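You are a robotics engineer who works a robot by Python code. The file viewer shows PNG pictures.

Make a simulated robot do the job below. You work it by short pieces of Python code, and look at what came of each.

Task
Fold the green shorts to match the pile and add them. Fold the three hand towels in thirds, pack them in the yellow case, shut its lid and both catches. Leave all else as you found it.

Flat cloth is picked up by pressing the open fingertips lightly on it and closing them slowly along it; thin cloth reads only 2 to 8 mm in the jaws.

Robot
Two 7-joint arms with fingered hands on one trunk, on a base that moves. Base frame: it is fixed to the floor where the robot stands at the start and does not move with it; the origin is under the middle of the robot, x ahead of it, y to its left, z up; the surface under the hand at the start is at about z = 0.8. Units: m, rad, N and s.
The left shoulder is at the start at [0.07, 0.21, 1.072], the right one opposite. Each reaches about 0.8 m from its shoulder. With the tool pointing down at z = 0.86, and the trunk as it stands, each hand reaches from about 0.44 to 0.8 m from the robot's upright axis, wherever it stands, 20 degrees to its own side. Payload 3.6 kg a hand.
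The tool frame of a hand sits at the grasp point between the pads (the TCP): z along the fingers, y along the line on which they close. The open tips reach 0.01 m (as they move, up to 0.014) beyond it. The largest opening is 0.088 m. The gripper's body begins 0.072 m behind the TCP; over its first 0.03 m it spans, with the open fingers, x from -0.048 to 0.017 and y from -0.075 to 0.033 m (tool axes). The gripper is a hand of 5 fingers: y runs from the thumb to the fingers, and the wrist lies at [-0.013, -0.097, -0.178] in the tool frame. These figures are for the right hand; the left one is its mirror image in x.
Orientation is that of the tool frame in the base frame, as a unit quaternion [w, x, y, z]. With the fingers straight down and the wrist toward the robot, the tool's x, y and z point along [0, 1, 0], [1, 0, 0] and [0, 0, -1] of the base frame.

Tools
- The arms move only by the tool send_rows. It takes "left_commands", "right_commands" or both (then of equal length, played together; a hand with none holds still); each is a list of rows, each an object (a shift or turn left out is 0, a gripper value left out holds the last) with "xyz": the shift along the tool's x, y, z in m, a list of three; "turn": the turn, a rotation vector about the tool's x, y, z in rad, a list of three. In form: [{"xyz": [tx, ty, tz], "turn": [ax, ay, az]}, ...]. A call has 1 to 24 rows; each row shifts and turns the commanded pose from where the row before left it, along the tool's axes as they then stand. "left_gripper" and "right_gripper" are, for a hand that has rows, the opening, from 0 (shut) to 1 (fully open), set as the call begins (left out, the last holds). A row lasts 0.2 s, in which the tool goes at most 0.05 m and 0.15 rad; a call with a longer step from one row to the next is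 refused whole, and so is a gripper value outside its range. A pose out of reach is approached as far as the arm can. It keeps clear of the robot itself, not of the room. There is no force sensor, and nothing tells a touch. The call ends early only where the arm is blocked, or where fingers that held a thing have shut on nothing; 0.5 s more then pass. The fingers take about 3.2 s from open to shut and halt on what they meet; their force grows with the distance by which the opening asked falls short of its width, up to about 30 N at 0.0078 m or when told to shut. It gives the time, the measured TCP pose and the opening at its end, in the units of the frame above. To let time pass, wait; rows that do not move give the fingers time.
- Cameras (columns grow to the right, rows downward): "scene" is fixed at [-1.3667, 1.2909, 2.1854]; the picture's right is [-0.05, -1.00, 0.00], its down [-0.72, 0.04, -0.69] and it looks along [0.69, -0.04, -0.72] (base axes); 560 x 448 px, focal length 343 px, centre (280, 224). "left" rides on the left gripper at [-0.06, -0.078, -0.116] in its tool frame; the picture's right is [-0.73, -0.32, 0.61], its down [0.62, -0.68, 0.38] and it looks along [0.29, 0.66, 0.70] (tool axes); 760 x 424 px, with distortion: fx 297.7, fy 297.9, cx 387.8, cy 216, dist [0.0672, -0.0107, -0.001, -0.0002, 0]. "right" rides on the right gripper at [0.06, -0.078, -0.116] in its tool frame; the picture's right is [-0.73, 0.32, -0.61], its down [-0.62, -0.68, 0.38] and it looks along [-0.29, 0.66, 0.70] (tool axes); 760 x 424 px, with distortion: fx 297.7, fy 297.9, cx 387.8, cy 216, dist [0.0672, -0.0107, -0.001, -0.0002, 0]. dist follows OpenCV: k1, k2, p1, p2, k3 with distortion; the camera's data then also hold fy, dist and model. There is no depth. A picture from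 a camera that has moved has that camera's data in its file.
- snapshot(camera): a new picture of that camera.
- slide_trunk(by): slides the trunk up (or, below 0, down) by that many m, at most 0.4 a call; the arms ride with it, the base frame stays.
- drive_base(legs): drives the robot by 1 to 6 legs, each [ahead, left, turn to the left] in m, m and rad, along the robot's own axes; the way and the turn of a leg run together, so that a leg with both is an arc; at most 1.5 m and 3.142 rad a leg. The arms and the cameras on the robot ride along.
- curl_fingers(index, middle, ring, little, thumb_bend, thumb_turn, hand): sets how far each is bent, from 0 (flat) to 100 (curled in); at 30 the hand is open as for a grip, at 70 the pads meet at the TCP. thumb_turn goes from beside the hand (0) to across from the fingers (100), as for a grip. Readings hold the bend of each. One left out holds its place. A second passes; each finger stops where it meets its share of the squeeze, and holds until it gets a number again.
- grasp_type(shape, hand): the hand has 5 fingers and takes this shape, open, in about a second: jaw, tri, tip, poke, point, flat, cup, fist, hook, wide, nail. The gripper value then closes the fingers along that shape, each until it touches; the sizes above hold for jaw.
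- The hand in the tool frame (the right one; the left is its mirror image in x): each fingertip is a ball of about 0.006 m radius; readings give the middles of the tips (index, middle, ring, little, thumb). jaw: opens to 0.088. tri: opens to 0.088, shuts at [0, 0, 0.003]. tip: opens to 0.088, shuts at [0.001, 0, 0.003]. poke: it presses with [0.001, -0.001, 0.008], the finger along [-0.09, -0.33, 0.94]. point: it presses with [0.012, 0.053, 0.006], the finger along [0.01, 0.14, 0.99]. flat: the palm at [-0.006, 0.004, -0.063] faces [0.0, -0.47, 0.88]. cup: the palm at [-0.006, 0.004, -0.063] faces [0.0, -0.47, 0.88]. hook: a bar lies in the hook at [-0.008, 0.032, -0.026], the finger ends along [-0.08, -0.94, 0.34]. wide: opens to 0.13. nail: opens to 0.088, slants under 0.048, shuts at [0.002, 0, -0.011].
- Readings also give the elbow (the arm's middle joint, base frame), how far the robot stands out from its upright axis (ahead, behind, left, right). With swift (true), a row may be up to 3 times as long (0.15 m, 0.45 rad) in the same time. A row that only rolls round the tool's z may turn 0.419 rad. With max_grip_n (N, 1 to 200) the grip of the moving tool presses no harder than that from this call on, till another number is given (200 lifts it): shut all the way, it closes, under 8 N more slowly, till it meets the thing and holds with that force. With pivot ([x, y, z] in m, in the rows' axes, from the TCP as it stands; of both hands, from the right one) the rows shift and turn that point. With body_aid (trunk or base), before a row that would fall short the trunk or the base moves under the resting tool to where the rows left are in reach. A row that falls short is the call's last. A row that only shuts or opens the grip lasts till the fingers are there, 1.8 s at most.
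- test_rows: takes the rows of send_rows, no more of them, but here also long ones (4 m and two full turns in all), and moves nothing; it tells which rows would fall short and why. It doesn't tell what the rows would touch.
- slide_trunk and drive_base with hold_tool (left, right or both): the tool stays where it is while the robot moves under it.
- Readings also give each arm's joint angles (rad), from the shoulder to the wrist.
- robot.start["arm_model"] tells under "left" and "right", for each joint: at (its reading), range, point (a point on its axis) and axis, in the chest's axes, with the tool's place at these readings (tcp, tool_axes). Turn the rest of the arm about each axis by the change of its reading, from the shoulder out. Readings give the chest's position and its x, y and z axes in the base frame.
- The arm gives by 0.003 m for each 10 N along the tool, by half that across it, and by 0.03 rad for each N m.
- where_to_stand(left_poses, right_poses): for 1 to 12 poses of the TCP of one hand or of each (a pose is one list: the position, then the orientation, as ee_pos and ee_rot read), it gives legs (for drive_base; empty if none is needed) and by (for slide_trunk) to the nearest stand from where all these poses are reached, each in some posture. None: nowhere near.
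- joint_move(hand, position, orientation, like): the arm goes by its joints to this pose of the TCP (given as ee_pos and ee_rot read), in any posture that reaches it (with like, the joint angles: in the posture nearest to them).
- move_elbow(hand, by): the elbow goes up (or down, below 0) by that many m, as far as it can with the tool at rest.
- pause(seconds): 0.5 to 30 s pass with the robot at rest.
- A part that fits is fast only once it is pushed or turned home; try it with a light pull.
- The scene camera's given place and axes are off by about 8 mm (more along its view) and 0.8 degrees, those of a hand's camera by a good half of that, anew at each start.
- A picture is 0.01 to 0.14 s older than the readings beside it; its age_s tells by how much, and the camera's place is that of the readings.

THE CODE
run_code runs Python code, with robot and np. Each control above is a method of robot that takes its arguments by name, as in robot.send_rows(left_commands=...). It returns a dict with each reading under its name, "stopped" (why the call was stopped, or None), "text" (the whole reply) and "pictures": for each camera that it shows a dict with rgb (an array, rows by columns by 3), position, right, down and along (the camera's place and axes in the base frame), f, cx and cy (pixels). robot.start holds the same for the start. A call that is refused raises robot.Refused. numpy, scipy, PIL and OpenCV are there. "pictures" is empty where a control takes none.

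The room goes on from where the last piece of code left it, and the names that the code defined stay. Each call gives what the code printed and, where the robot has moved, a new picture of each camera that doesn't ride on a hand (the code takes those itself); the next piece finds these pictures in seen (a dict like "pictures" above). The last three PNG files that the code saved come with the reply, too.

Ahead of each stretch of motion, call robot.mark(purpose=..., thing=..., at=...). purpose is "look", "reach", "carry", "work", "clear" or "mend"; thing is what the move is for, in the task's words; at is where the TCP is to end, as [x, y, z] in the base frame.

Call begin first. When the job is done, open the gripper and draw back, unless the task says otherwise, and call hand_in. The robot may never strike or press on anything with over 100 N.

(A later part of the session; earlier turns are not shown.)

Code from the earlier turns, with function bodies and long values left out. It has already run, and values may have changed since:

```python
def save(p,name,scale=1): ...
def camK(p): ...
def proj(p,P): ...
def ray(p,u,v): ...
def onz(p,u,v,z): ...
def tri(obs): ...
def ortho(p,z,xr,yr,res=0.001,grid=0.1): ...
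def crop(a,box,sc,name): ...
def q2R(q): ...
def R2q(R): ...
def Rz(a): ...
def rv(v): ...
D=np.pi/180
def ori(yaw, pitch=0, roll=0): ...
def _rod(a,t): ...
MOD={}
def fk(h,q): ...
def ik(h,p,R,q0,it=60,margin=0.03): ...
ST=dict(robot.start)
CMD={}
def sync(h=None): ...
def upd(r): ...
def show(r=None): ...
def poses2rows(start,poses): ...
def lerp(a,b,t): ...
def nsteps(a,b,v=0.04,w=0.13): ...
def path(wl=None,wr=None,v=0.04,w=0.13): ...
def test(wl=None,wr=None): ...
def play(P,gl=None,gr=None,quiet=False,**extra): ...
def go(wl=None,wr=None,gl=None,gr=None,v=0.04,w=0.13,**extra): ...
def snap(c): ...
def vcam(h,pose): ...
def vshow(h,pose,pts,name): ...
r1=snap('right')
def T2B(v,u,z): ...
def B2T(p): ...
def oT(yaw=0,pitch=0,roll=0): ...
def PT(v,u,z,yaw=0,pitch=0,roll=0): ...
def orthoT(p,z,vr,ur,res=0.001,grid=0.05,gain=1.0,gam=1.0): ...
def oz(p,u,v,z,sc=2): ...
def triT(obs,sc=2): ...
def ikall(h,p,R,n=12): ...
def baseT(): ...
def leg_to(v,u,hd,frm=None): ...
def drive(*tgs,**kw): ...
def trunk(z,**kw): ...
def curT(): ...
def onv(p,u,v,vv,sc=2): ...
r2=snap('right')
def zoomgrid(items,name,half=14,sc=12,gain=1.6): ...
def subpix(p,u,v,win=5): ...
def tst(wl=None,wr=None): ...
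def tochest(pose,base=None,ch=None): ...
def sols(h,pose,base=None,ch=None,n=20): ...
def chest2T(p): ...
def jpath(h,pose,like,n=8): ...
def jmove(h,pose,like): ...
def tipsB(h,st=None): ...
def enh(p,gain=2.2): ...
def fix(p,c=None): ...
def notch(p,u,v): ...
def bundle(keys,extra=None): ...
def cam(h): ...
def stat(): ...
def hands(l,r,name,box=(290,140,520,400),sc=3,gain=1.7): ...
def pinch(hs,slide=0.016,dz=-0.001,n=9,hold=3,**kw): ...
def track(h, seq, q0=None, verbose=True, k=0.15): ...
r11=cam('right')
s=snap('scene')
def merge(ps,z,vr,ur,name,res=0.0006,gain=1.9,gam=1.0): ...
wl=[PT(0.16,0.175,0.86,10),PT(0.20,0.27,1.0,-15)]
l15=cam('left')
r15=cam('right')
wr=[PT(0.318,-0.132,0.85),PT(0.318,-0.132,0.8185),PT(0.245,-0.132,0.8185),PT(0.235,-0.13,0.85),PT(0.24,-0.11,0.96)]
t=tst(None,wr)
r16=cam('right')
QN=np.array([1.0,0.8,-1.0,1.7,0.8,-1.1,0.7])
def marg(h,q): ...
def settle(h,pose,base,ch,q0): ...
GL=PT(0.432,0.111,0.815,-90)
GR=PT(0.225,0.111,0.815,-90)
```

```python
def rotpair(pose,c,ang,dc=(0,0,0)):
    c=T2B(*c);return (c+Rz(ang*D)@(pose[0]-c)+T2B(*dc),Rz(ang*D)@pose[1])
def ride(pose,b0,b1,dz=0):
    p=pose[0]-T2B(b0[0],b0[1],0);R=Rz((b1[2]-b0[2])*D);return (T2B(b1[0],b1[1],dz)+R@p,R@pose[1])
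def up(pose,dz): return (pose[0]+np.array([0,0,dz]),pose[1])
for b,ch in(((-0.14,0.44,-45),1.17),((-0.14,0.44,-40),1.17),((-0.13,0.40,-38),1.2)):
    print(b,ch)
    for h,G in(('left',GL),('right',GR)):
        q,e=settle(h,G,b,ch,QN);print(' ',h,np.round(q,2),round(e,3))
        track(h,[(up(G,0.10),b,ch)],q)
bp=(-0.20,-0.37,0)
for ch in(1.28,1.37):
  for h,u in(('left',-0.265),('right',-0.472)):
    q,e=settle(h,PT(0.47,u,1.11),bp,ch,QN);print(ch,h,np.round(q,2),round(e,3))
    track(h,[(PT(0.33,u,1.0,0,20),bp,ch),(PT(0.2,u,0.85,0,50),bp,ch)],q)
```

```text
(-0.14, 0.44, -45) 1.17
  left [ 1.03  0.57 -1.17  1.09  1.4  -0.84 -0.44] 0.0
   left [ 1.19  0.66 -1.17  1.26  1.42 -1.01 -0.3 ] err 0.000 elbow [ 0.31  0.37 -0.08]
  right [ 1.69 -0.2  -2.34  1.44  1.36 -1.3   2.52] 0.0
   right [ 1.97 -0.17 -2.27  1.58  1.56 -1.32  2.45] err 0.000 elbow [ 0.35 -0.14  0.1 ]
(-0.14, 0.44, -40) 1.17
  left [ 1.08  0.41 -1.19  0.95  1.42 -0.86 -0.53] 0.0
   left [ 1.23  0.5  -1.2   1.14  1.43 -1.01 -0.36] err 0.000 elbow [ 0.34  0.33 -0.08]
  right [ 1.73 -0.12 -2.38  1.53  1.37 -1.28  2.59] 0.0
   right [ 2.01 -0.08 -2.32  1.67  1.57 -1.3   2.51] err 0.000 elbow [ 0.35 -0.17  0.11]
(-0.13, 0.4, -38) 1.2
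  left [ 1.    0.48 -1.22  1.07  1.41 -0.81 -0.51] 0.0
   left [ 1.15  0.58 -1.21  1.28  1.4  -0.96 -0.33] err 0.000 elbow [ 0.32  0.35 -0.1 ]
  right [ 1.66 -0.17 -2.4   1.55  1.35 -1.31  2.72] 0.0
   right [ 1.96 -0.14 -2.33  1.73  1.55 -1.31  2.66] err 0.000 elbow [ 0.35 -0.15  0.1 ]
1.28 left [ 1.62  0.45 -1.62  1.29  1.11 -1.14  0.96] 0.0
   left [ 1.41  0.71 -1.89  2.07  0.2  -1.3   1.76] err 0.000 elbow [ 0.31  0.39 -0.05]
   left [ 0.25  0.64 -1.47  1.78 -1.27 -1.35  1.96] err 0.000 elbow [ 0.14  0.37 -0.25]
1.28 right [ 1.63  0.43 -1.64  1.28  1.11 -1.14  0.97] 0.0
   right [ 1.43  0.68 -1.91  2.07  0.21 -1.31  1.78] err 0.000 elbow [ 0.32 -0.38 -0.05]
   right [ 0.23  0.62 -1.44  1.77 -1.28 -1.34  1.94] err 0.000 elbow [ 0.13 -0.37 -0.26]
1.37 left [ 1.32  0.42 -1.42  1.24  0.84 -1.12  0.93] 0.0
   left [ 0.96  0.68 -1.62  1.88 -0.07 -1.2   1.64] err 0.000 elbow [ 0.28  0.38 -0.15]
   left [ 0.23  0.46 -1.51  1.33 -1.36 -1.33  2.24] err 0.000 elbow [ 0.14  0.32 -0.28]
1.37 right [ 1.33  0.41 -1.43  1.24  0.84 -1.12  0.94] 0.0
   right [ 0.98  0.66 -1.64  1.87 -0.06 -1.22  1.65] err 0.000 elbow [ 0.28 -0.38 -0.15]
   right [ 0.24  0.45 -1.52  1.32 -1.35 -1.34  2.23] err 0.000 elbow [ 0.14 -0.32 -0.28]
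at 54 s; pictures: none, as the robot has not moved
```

```python
robot.mark(purpose='reach',thing='green shorts',at=[float(x) for x in T2B(0.432,0.111,0.815)])
drive((-0.135,0.42,-40));curT()
l17=cam('left');r17=cam('right');save(l17,'l.png',2);save(r17,'r.png',2)
qr=jpath('right',PT(0.225,0.125,0.93,-90),[1.96,-0.14,-2.33,1.7,1.55,-1.31,2.6])
ql=jpath('left',PT(0.44,0.125,0.93,-90),[1.15,0.6,-1.2,1.28,1.4,-0.96,-0.33])
```

```text
legs [[-0.093  0.508 -0.7  ]] now [ -0.1329   0.4245 -40.1945] None
left [0.4122 0.4201 0.9991] open 0.0477
right [0.1968 0.1038 0.9603] open 0.0477
goal [ 2.06 -0.11 -2.26  1.75  1.61 -1.35  2.57] 0.0
0.0 tcp [0.19 0.1  0.96] wrist [0.11 0.16 1.14] elb [-0.07 -0.04  1.26] z [ 0. -0. -1.]
0.12 tcp [0.18 0.2  0.94] wrist [0.13 0.16 1.13] elb [-0.05 -0.02  1.27] z [ 0.06  0.59 -0.8 ]
0.25 tcp [0.2  0.27 0.96] wrist [0.14 0.17 1.13] elb [-0.04 -0.01  1.27] z [ 0.41  0.79 -0.45]
0.38 tcp [0.24 0.3  0.99] wrist [0.15 0.18 1.13] elb [-0.02  0.    1.28] z [ 0.79  0.52 -0.32]
0.5 tcp [0.29 0.28 1.  ] wrist [0.17 0.19 1.12] elb [-0.01  0.02  1.28] z [ 0.87  0.06 -0.5 ]
0.62 tcp [0.32 0.25 0.99] wrist [0.18 0.19 1.12] elb [0.   0.03 1.29] z [ 0.59 -0.2  -0.78]
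0.75 tcp [0.33 0.2  0.96] wrist [0.19 0.2  1.11] elb [0.01 0.05 1.29] z [ 0.24 -0.16 -0.96]
0.88 tcp [0.29 0.15 0.94] wrist [0.2  0.21 1.11] elb [0.02 0.06 1.29] z [ 0.06 -0.02 -1.  ]
1.0 tcp [0.22 0.13 0.93] wrist [0.21 0.22 1.11] elb [0.03 0.08 1.29] z [ 0.  0. -1.]
goal [ 1.22  0.63 -1.18  1.32  1.43 -1.05 -0.29] 0.0
0.0 tcp [0.41 0.42 1.  ] wrist [0.37 0.51 1.18] elb [0.23 0.65 1.4 ] z [-0. -0. -1.]
0.12 tcp [0.49 0.45 1.02] wrist [0.4  0.55 1.17] elb [0.23 0.71 1.35] z [ 0.19 -0.13 -0.97]
0.25 tcp [0.54 0.48 1.02] wrist [0.42 0.57 1.15] elb [0.24 0.75 1.29] z [ 0.29 -0.16 -0.94]
0.38 tcp [0.57 0.48 0.98] wrist [0.45 0.57 1.12] elb [0.26 0.77 1.22] z [ 0.3  -0.16 -0.94]
0.5 tcp [0.58 0.46 0.94] wrist [0.47 0.54 1.08] elb [0.28 0.75 1.16] z [ 0.23 -0.15 -0.96]
0.62 tcp [0.57 0.39 0.9 ] wrist [0.49 0.49 1.06] elb [0.31 0.71 1.11] z [ 0.12 -0.14 -0.98]
0.75 tcp [0.55 0.31 0.89] wrist [0.49 0.41 1.05] elb [0.33 0.65 1.08] z [ 0.02 -0.11 -0.99]
0.88 tcp [0.5  0.21 0.9 ] wrist [0.48 0.32 1.07] elb [0.35 0.58 1.07] z [-0.03 -0.06 -1.  ]
1.0 tcp [0.44 0.13 0.93] wrist [0.45 0.22 1.11] elb [0.35 0.5  1.09] z [ 0. -0. -1.]
at 58 s; pictures: scene, l.png, r.png
```

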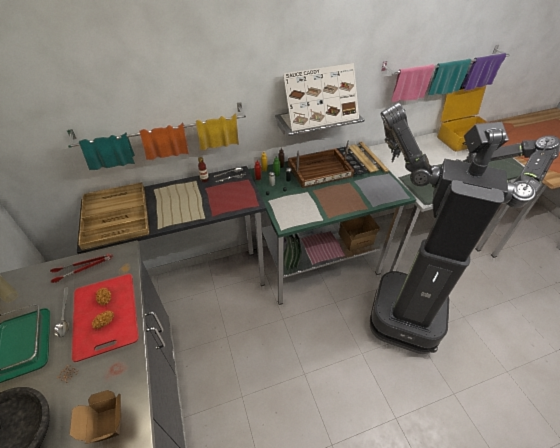

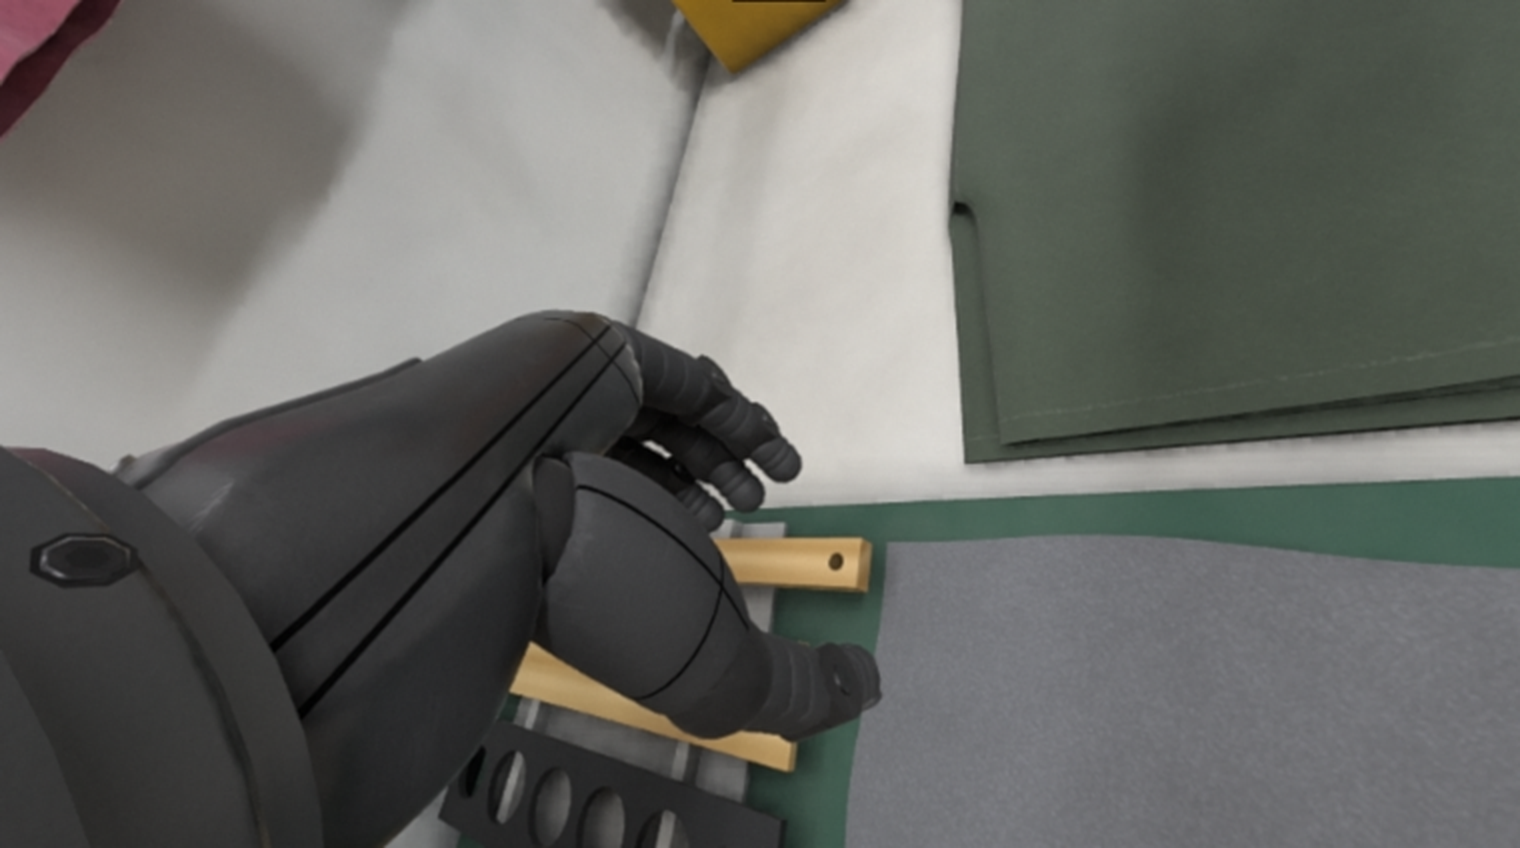

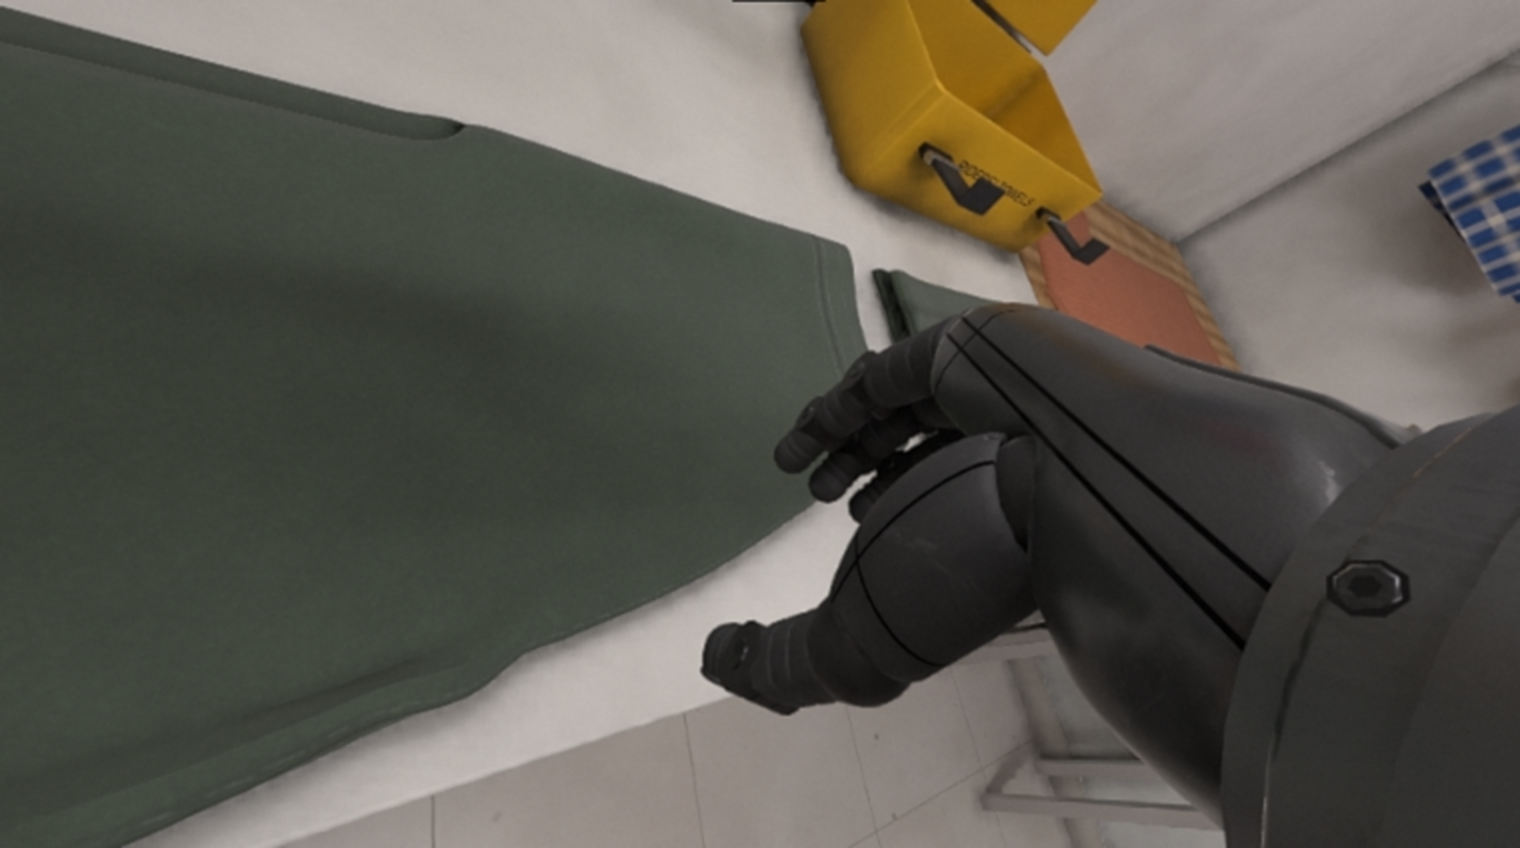

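```python
ql=jpath('left',PT(0.45,0.14,1.0,-85),ql,6)
jmove('right',PT(0.225,0.125,0.93,-90),qr)
r18=cam('right')
jmove('left',PT(0.45,0.14,1.0,-85),ql)
l18=cam('left')
merge([l18,r18],0.810,(0.12,0.54),(-0.45,0.42),'a.png',res=0.0007)
```

```text
goal [ 1.33  0.68 -1.15  1.39  1.43 -1.16 -0.15] 0.0001
0.0 tcp [0.41 0.42 1.  ] wrist [0.37 0.51 1.18] elb [0.23 0.65 1.4 ] z [-0. -0. -1.]
0.17 tcp [0.51 0.45 1.03] wrist [0.4  0.55 1.18] elb [0.23 0.73 1.34] z [ 0.25 -0.15 -0.96]
0.33 tcp [0.56 0.48 1.02] wrist [0.44 0.57 1.15] elb [0.25 0.77 1.25] z [ 0.33 -0.17 -0.93]
0.5 tcp [0.59 0.46 0.97] wrist [0.47 0.54 1.11] elb [0.28 0.76 1.17] z [ 0.25 -0.17 -0.95]
0.67 tcp [0.57 0.37 0.94] wrist [0.49 0.46 1.1 ] elb [0.32 0.7  1.11] z [ 0.1  -0.16 -0.98]
0.83 tcp [0.53 0.25 0.95] wrist [0.49 0.35 1.12] elb [0.35 0.61 1.09] z [-0.02 -0.1  -0.99]
1.0 tcp [0.45 0.14 1.  ] wrist [0.45 0.24 1.18] elb [0.36 0.51 1.12] z [-0. -0. -1.]
t 61.8 stopped None base [-0.2415, 0.3735, -0.431] chest [-0.2356, 0.3744, 1.1677]
  left [0.2849 0.5145 0.9992] err [ 0.     -0.0005  0.0001] rot 0.003 open 0.0477 q [-0.154, 2.498, -0.41, 2.262, 0.353, 0.023, 1.847] elb [0.051, 0.685, 1.399]
  right [0.1834 0.1807 0.93  ] err [-0.      0.0001  0.    ] rot 0.004 open 0.0477 q [2.028, -0.079, -2.222, 1.759, 1.573, -1.395, 2.581] elb [0.011, 0.079, 1.286]
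t 64.8 stopped None base [-0.2415, 0.3735, -0.431] chest [-0.2349, 0.3735, 1.1676]
  left [0.3961 0.2551 0.9999] err [-0.0001 -0.0001 -0.0001] rot 0.004 open 0.0477 q [1.361, 0.698, -1.196, 1.407, 1.452, -1.134, -0.133] elb [0.213, 0.591, 1.126]
  right [0.1834 0.1806 0.9303] err [-0.      0.      0.0003] rot 0.007 open 0.0477 q [2.032, -0.08, -2.22, 1.761, 1.574, -1.396, 2.581] elb [0.011, 0.079, 1.287]
at 65 s; pictures: scene, a.png
```

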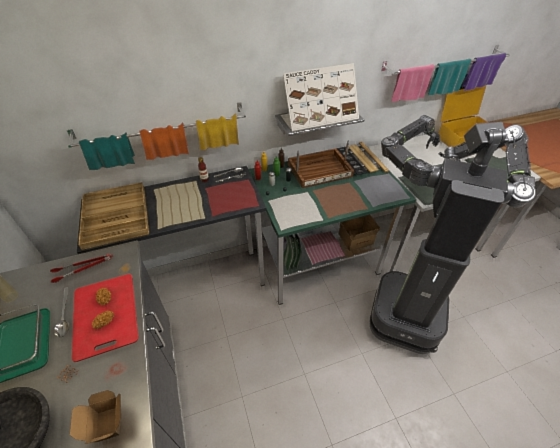

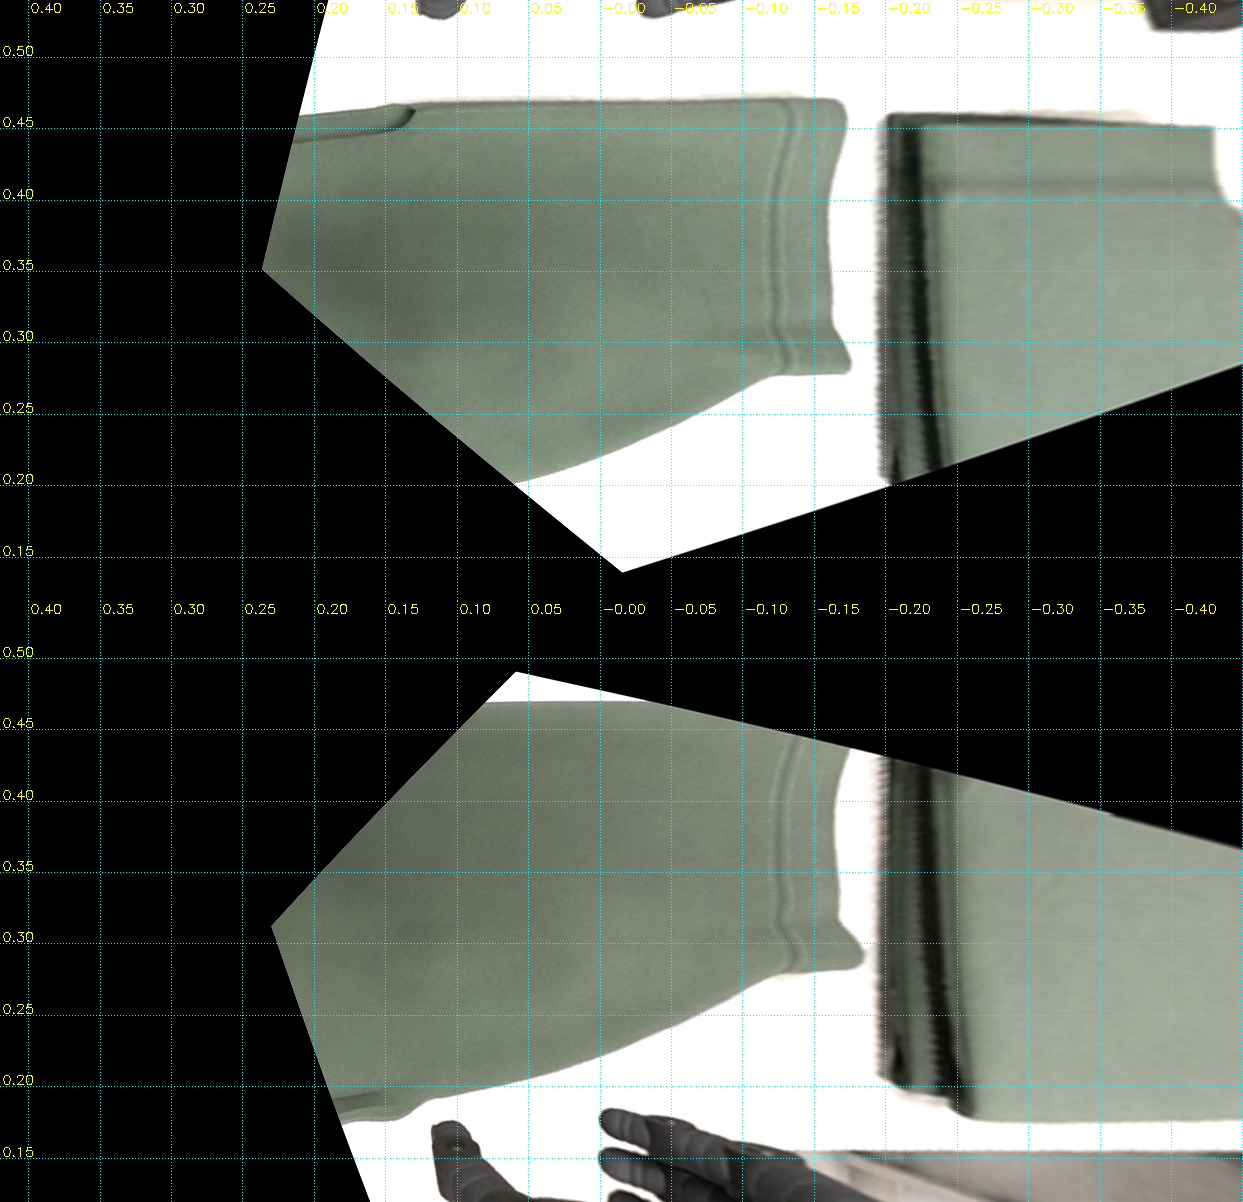

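```python
wl=[PT(0.430,0.109,0.85,-90),PT(0.430,0.109,0.822,-90),PT(0.430,0.109,0.8135,-90)]
wr=[PT(0.226,0.109,0.85,-90),PT(0.226,0.109,0.822,-90),PT(0.226,0.109,0.8135,-90)]
t=tst(wl,wr);print(t)
if 'short' not in t:
    go(wl,wr,gl=0.7,gr=0.7,v=[0.035,0.014,0.004],quiet=True);stat()
l19=cam('left');r19=cam('right');hands(l19,r19,'a.png')
```

```text
every row is in reach
left [0.4298 0.1087 0.8141] err [-0.0002 -0.0003  0.0006] rot [-0.002  0.002  0.002] op 0.0621 tips [[-0.0048, 0.0368, 0.0028], [0.0101, 0.0366, 0.0037], [-0.0005, -0.0377, 0.0032]]
right [0.2255 0.1089 0.8146] err [-0.0005 -0.0001  0.0011] rot [-0.006 -0.003 -0.002] op 0.0611 tips [[0.0044, 0.0369, 0.004], [-0.0101, 0.0368, 0.0023], [-0.0001, -0.0371, 0.0022]]
at 67 s; pictures: scene, a.png
```

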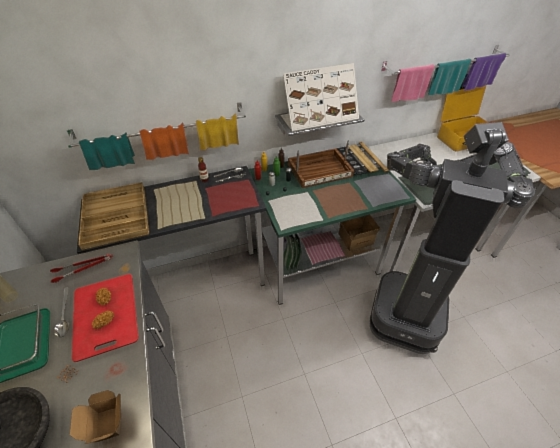

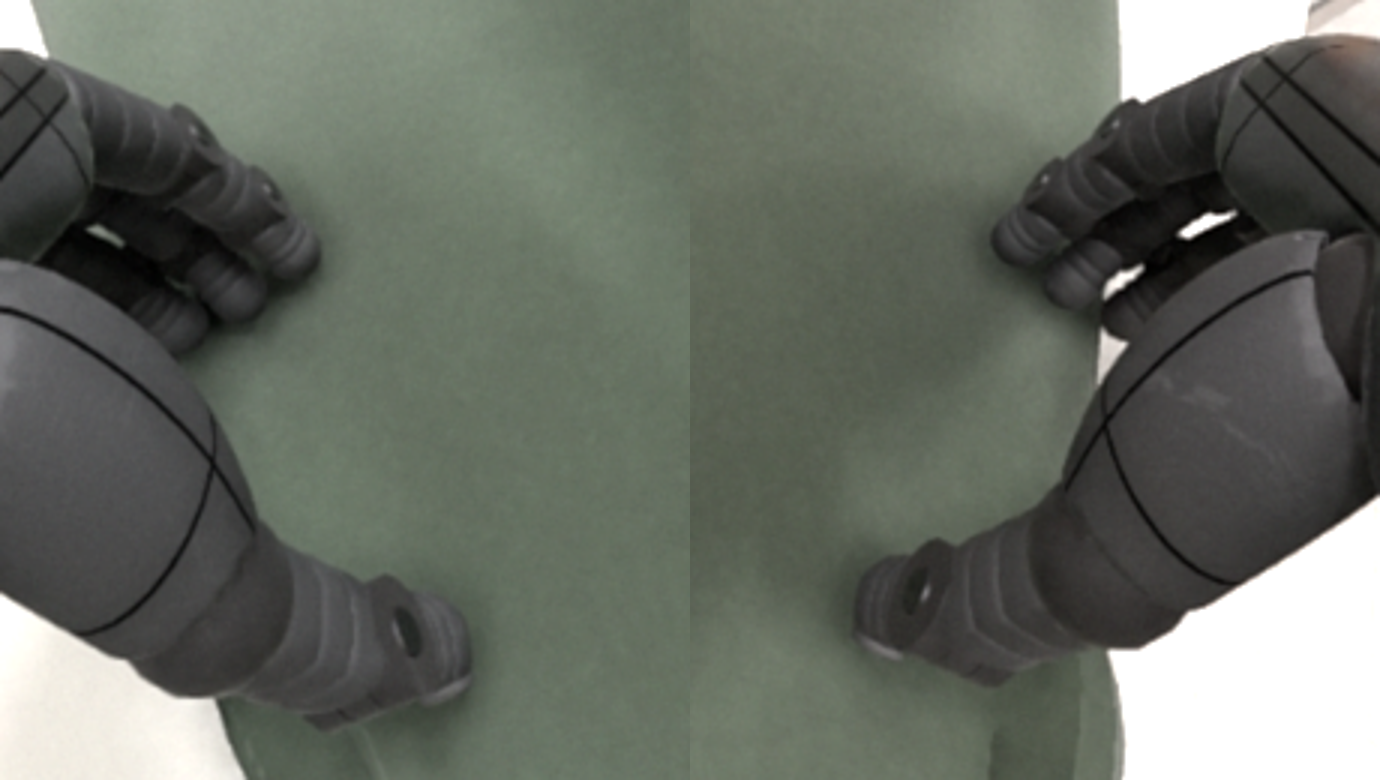

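```python
go([PT(0.430,0.109,0.8115,-90)],[PT(0.226,0.109,0.8118,-90)],quiet=True);stat()
pinch(['left','right'],slide=0,dz=0,n=11,hold=3);stat()
l20=cam('left');r20=cam('right');save(l20,'l.png',2);save(r20,'r.png',2)
```

```text
left [0.4296 0.1091 0.8129] err [-0.0004  0.0001  0.0014] rot [-0.004  0.001  0.002] op 0.0614 tips [[-0.0044, 0.037, 0.003], [0.0091, 0.037, 0.0029], [-0.0007, -0.0374, 0.0027]]
right [0.2257 0.1091 0.8133] err [-0.0003  0.0001  0.0015] rot [-0.008 -0.001 -0.002] op 0.0611 tips [[0.0044, 0.0369, 0.004], [-0.009, 0.0369, 0.0025], [-0.0001, -0.0371, 0.0022]]
left [0.4287 0.1085 0.8154] err [-0.0013 -0.0005  0.0039] rot [-0.004  0.001  0.004] op 0.0 tips [[-0.0063, 0.0023, 0.003], [0.0099, 0.0022, 0.005], [-0.0005, -0.0153, 0.002]]
right [0.2257 0.1089 0.8146] err [-0.0003 -0.0001  0.0028] rot [-0.006 -0.001 -0.002] op 0.0 tips [[0.007, 0.0022, 0.0037], [-0.0097, 0.0017, 0.0053], [-0.0011, -0.0126, 0.0016]]
at 75 s; pictures: scene, l.png, r.png
```

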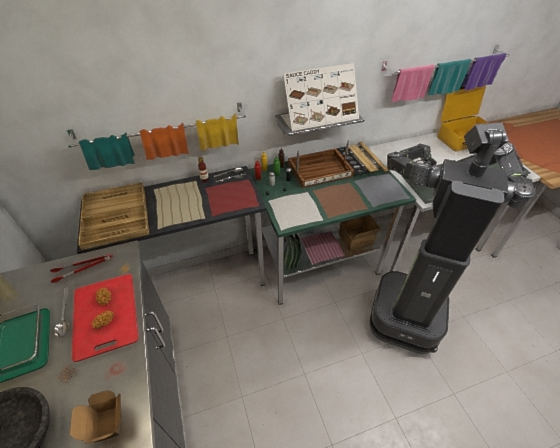

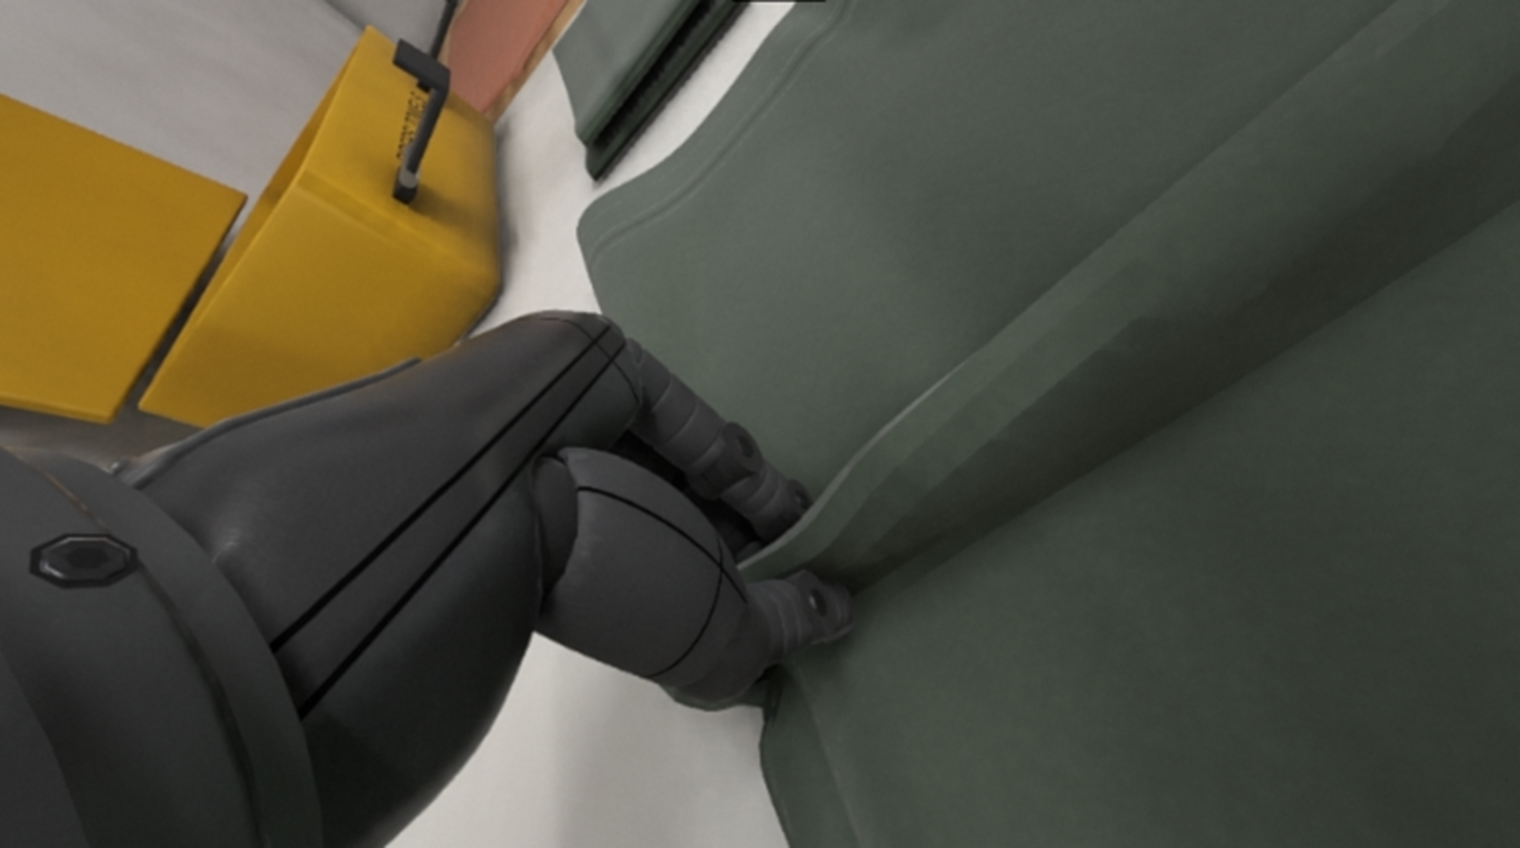

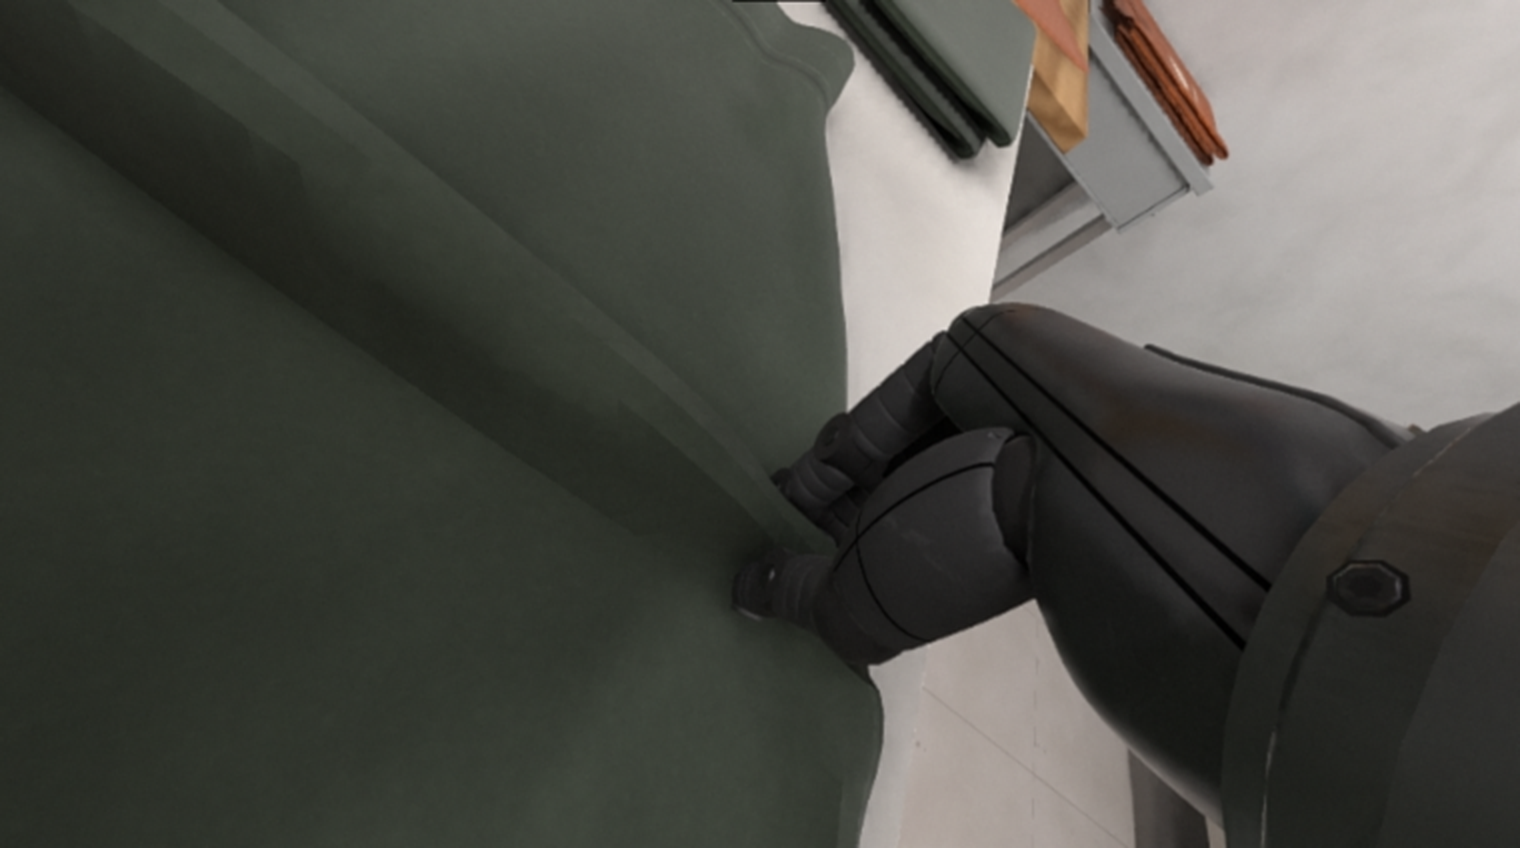

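```python
robot.mark(purpose='work',thing='green shorts',at=[float(x) for x in T2B(0.43,0.109,1.115)])
wl=[PT(0.430,0.109,0.84,-90),PT(0.429,0.109,0.895,-90)];wr=[PT(0.226,0.109,0.84,-90),PT(0.227,0.109,0.895,-90)]
print(tst(wl,wr))
go(wl,wr,v=[0.01,0.02],quiet=True);stat()
l21=cam('left');r21=cam('right');save(l21,'l.png',2);save(r21,'r.png',2)
```

```text
every row is in reach
left [0.4292 0.1091 0.8948] err [ 0.0002  0.0001 -0.0002] rot [-0.002 -0.     0.002] op 0.0 tips [[-0.0053, 0.0015, 0.0038], [0.01, 0.0014, 0.0041], [-0.0008, -0.0135, 0.0018]]
right [0.2267 0.1088 0.8948] err [-0.0003 -0.0002 -0.0002] rot [-0.004 -0.003 -0.002] op 0.0 tips [[0.007, 0.0022, 0.0037], [-0.0097, 0.0017, 0.0053], [-0.0011, -0.0126, 0.0016]]
at 78 s; pictures: scene, l.png, r.png
```

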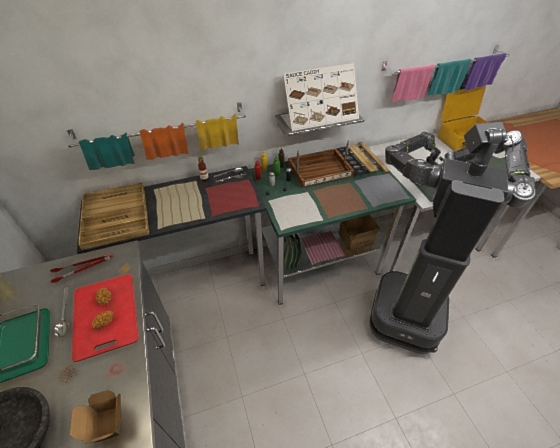

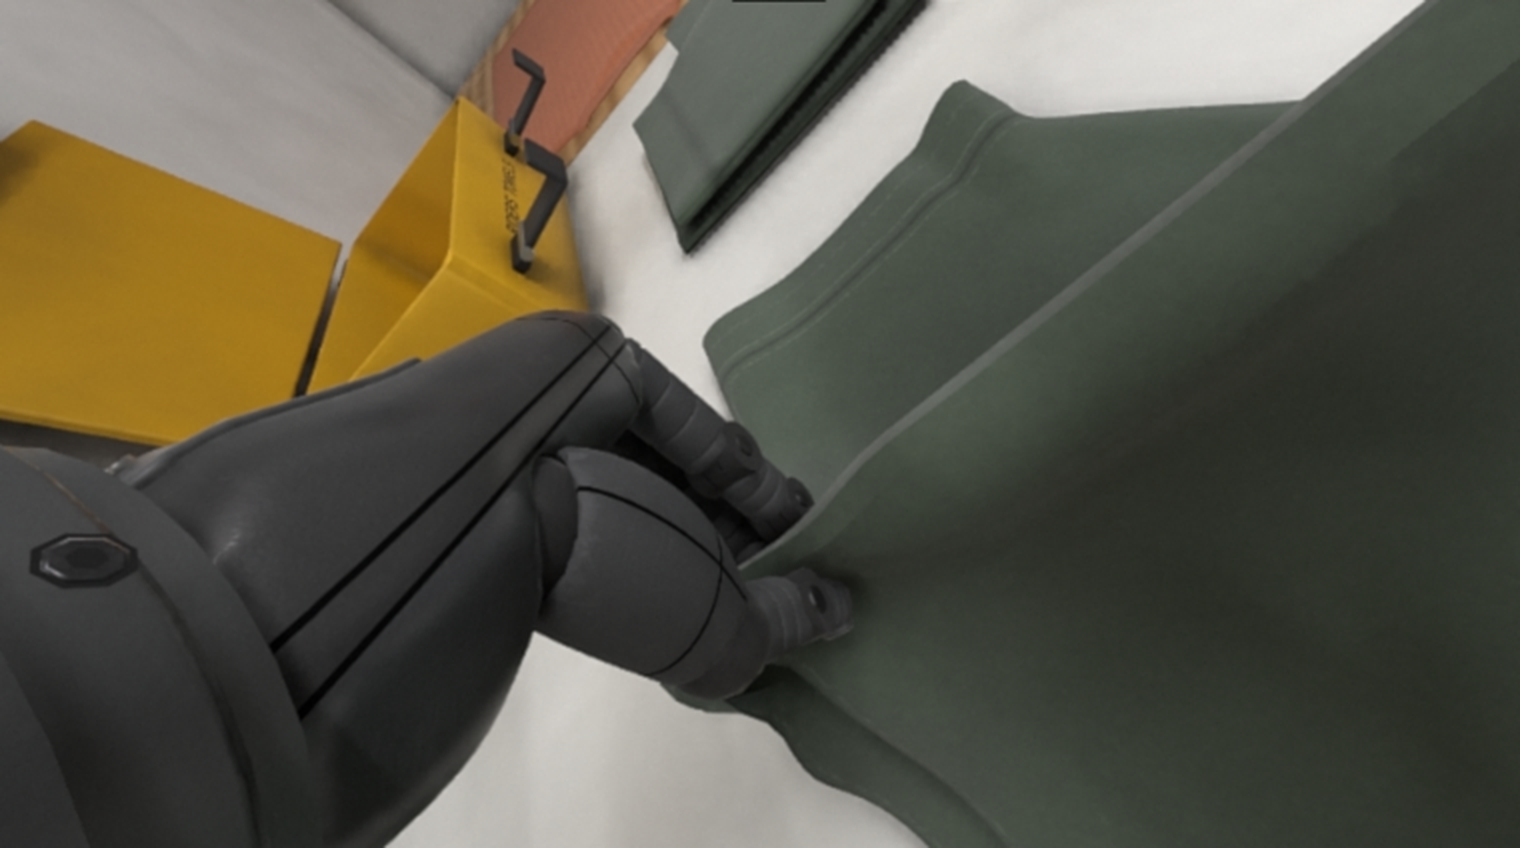

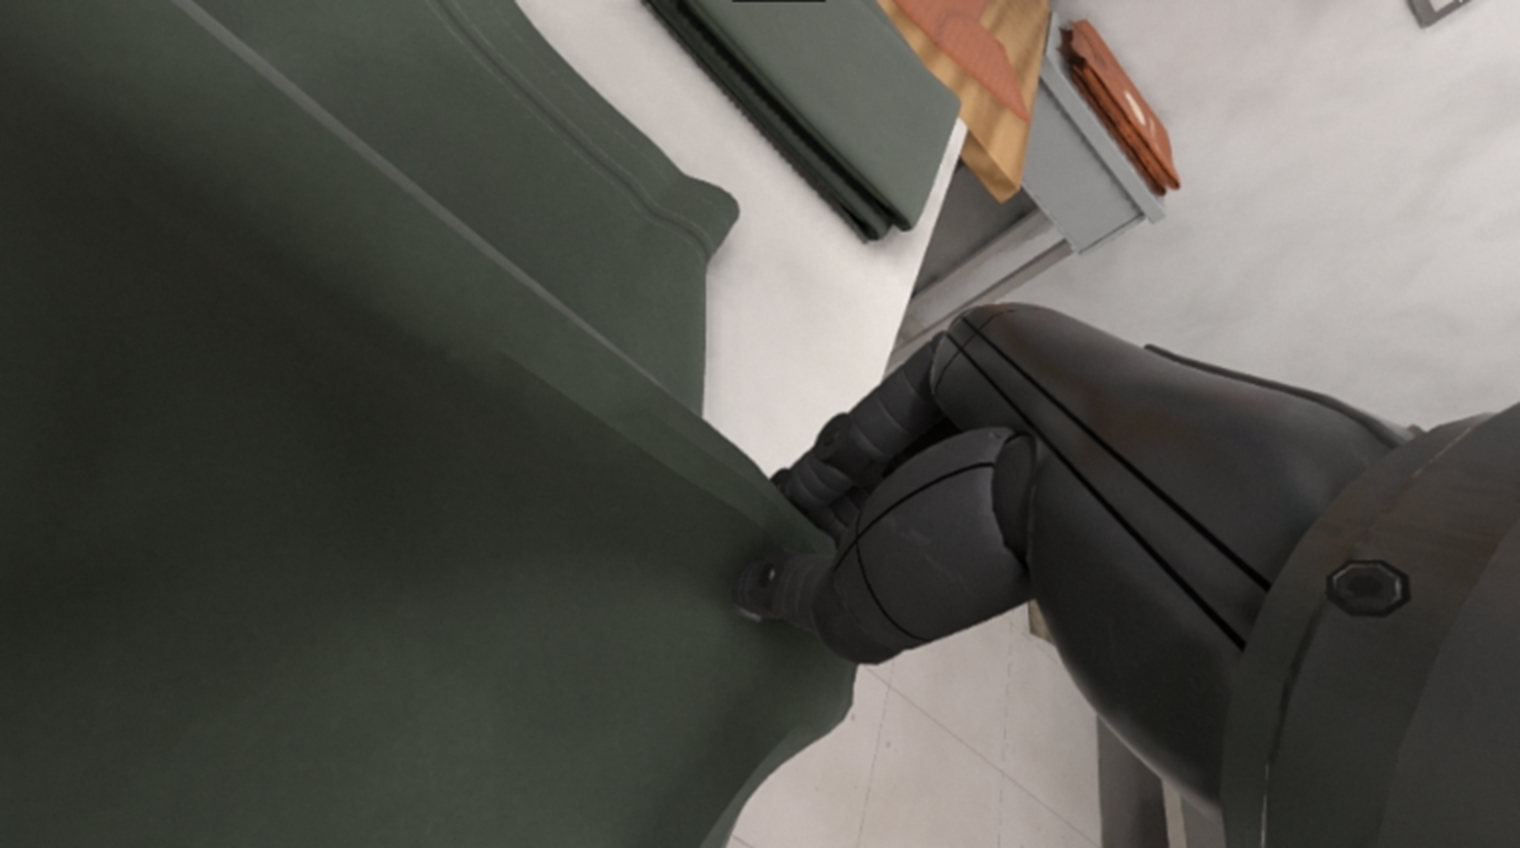

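```python
trunk(ST['chest position'][2]+0.215);curT()
robot.mark(purpose='carry',thing='green shorts',at=[float(x) for x in T2B(0.2,-0.257,0.85)])
b0=baseT();L0=CMD['left'];R0_=CMD['right'];c=B2T((L0[0]+R0_[0])/2)
tgtc=np.array([b0[0]+0.60*np.cos(b0[2]*D),b0[1]+0.60*np.sin(b0[2]*D),c[2]])
ang=90+b0[2]
wl=[rotpair(L0,c,ang*t,(tgtc-c)*t) for t in np.linspace(0.1,1,10)];wr=[rotpair(R0_,c,ang*t,(tgtc-c)*t) for t in np.linspace(0.1,1,10)]
t=tst(wl,wr);print(t)
if 'short' not in t:
    go(wl,wr,quiet=True);stat()
def simleg(leg,b,pts,n=6):
    for t in np.linspace(0,1,n+1):
        th=leg[2]*t
        V=np.eye(2) if abs(th)<1e-6 else np.array([[np.sin(th),-(1-np.cos(th))],[1-np.cos(th),np.sin(th)]])/th
        d=Rz(b[2]*D)[:2,:2]@V@np.array(leg[:2])*t;bb=(b[0]+d[0],b[1]+d[1],b[2]+th/D)
        print(np.round(bb,2),[np.round(B2T(ride(p,b,bb)[0]),2) for p in pts])
simleg(leg_to(-0.18,-0.358,0),baseT(),[CMD['left'],CMD['right']])
s=snap('scene');crop(s['rgb'],(360,70,520,240),6,'a.png')
l22=cam('left');r22=cam('right');save(l22,'l.png',2);save(r22,'r.png',2)
```

```text
chest [-0.2333, 0.3729, 1.3827] None
left [0.4293 0.1086 1.1084] open 0.0
right [0.2272 0.1089 1.1089] open 0.0
every row is in reach
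left [0.39   0.1139 1.1094] err [-0.0007 -0.0005  0.001 ] rot [-0.     0.004 -0.002] op 0.0 tips [[-0.0062, 0.0031, 0.0039], [0.0101, 0.0013, 0.0058], [0.0007, -0.0137, 0.002]]
right [ 0.2593 -0.0401  1.111 ] err [-0.0007 -0.0001  0.0021] rot [-0.004 -0.003  0.002] op 0.0 tips [[0.007, 0.0022, 0.0037], [-0.0104, 0.0007, 0.0052], [0.0039, -0.0136, 0.0022]]
[ -0.13   0.42 -40.19] [array([0.39, 0.11, 1.11]), array([ 0.26, -0.04,  1.11])]
[ -0.18   0.3  -33.5 ] [array([0.38, 0.05, 1.11]), array([ 0.27, -0.12,  1.11])]
[ -0.21   0.17 -26.8 ] [array([ 0.37, -0.01,  1.11]), array([ 0.28, -0.19,  1.11])]
[ -0.23   0.04 -20.1 ] [array([ 0.37, -0.07,  1.11]), array([ 0.3 , -0.26,  1.11])]
[ -0.23  -0.1  -13.4 ] [array([ 0.38, -0.14,  1.11]), array([ 0.33, -0.33,  1.11])]
[-0.21 -0.23 -6.7 ] [array([ 0.4 , -0.2 ,  1.11]), array([ 0.37, -0.4 ,  1.11])]
[-0.18 -0.36  0.  ] [array([ 0.42, -0.26,  1.11]), array([ 0.42, -0.46,  1.11])]
at 86 s; pictures: scene, a.png, l.png, r.png
```

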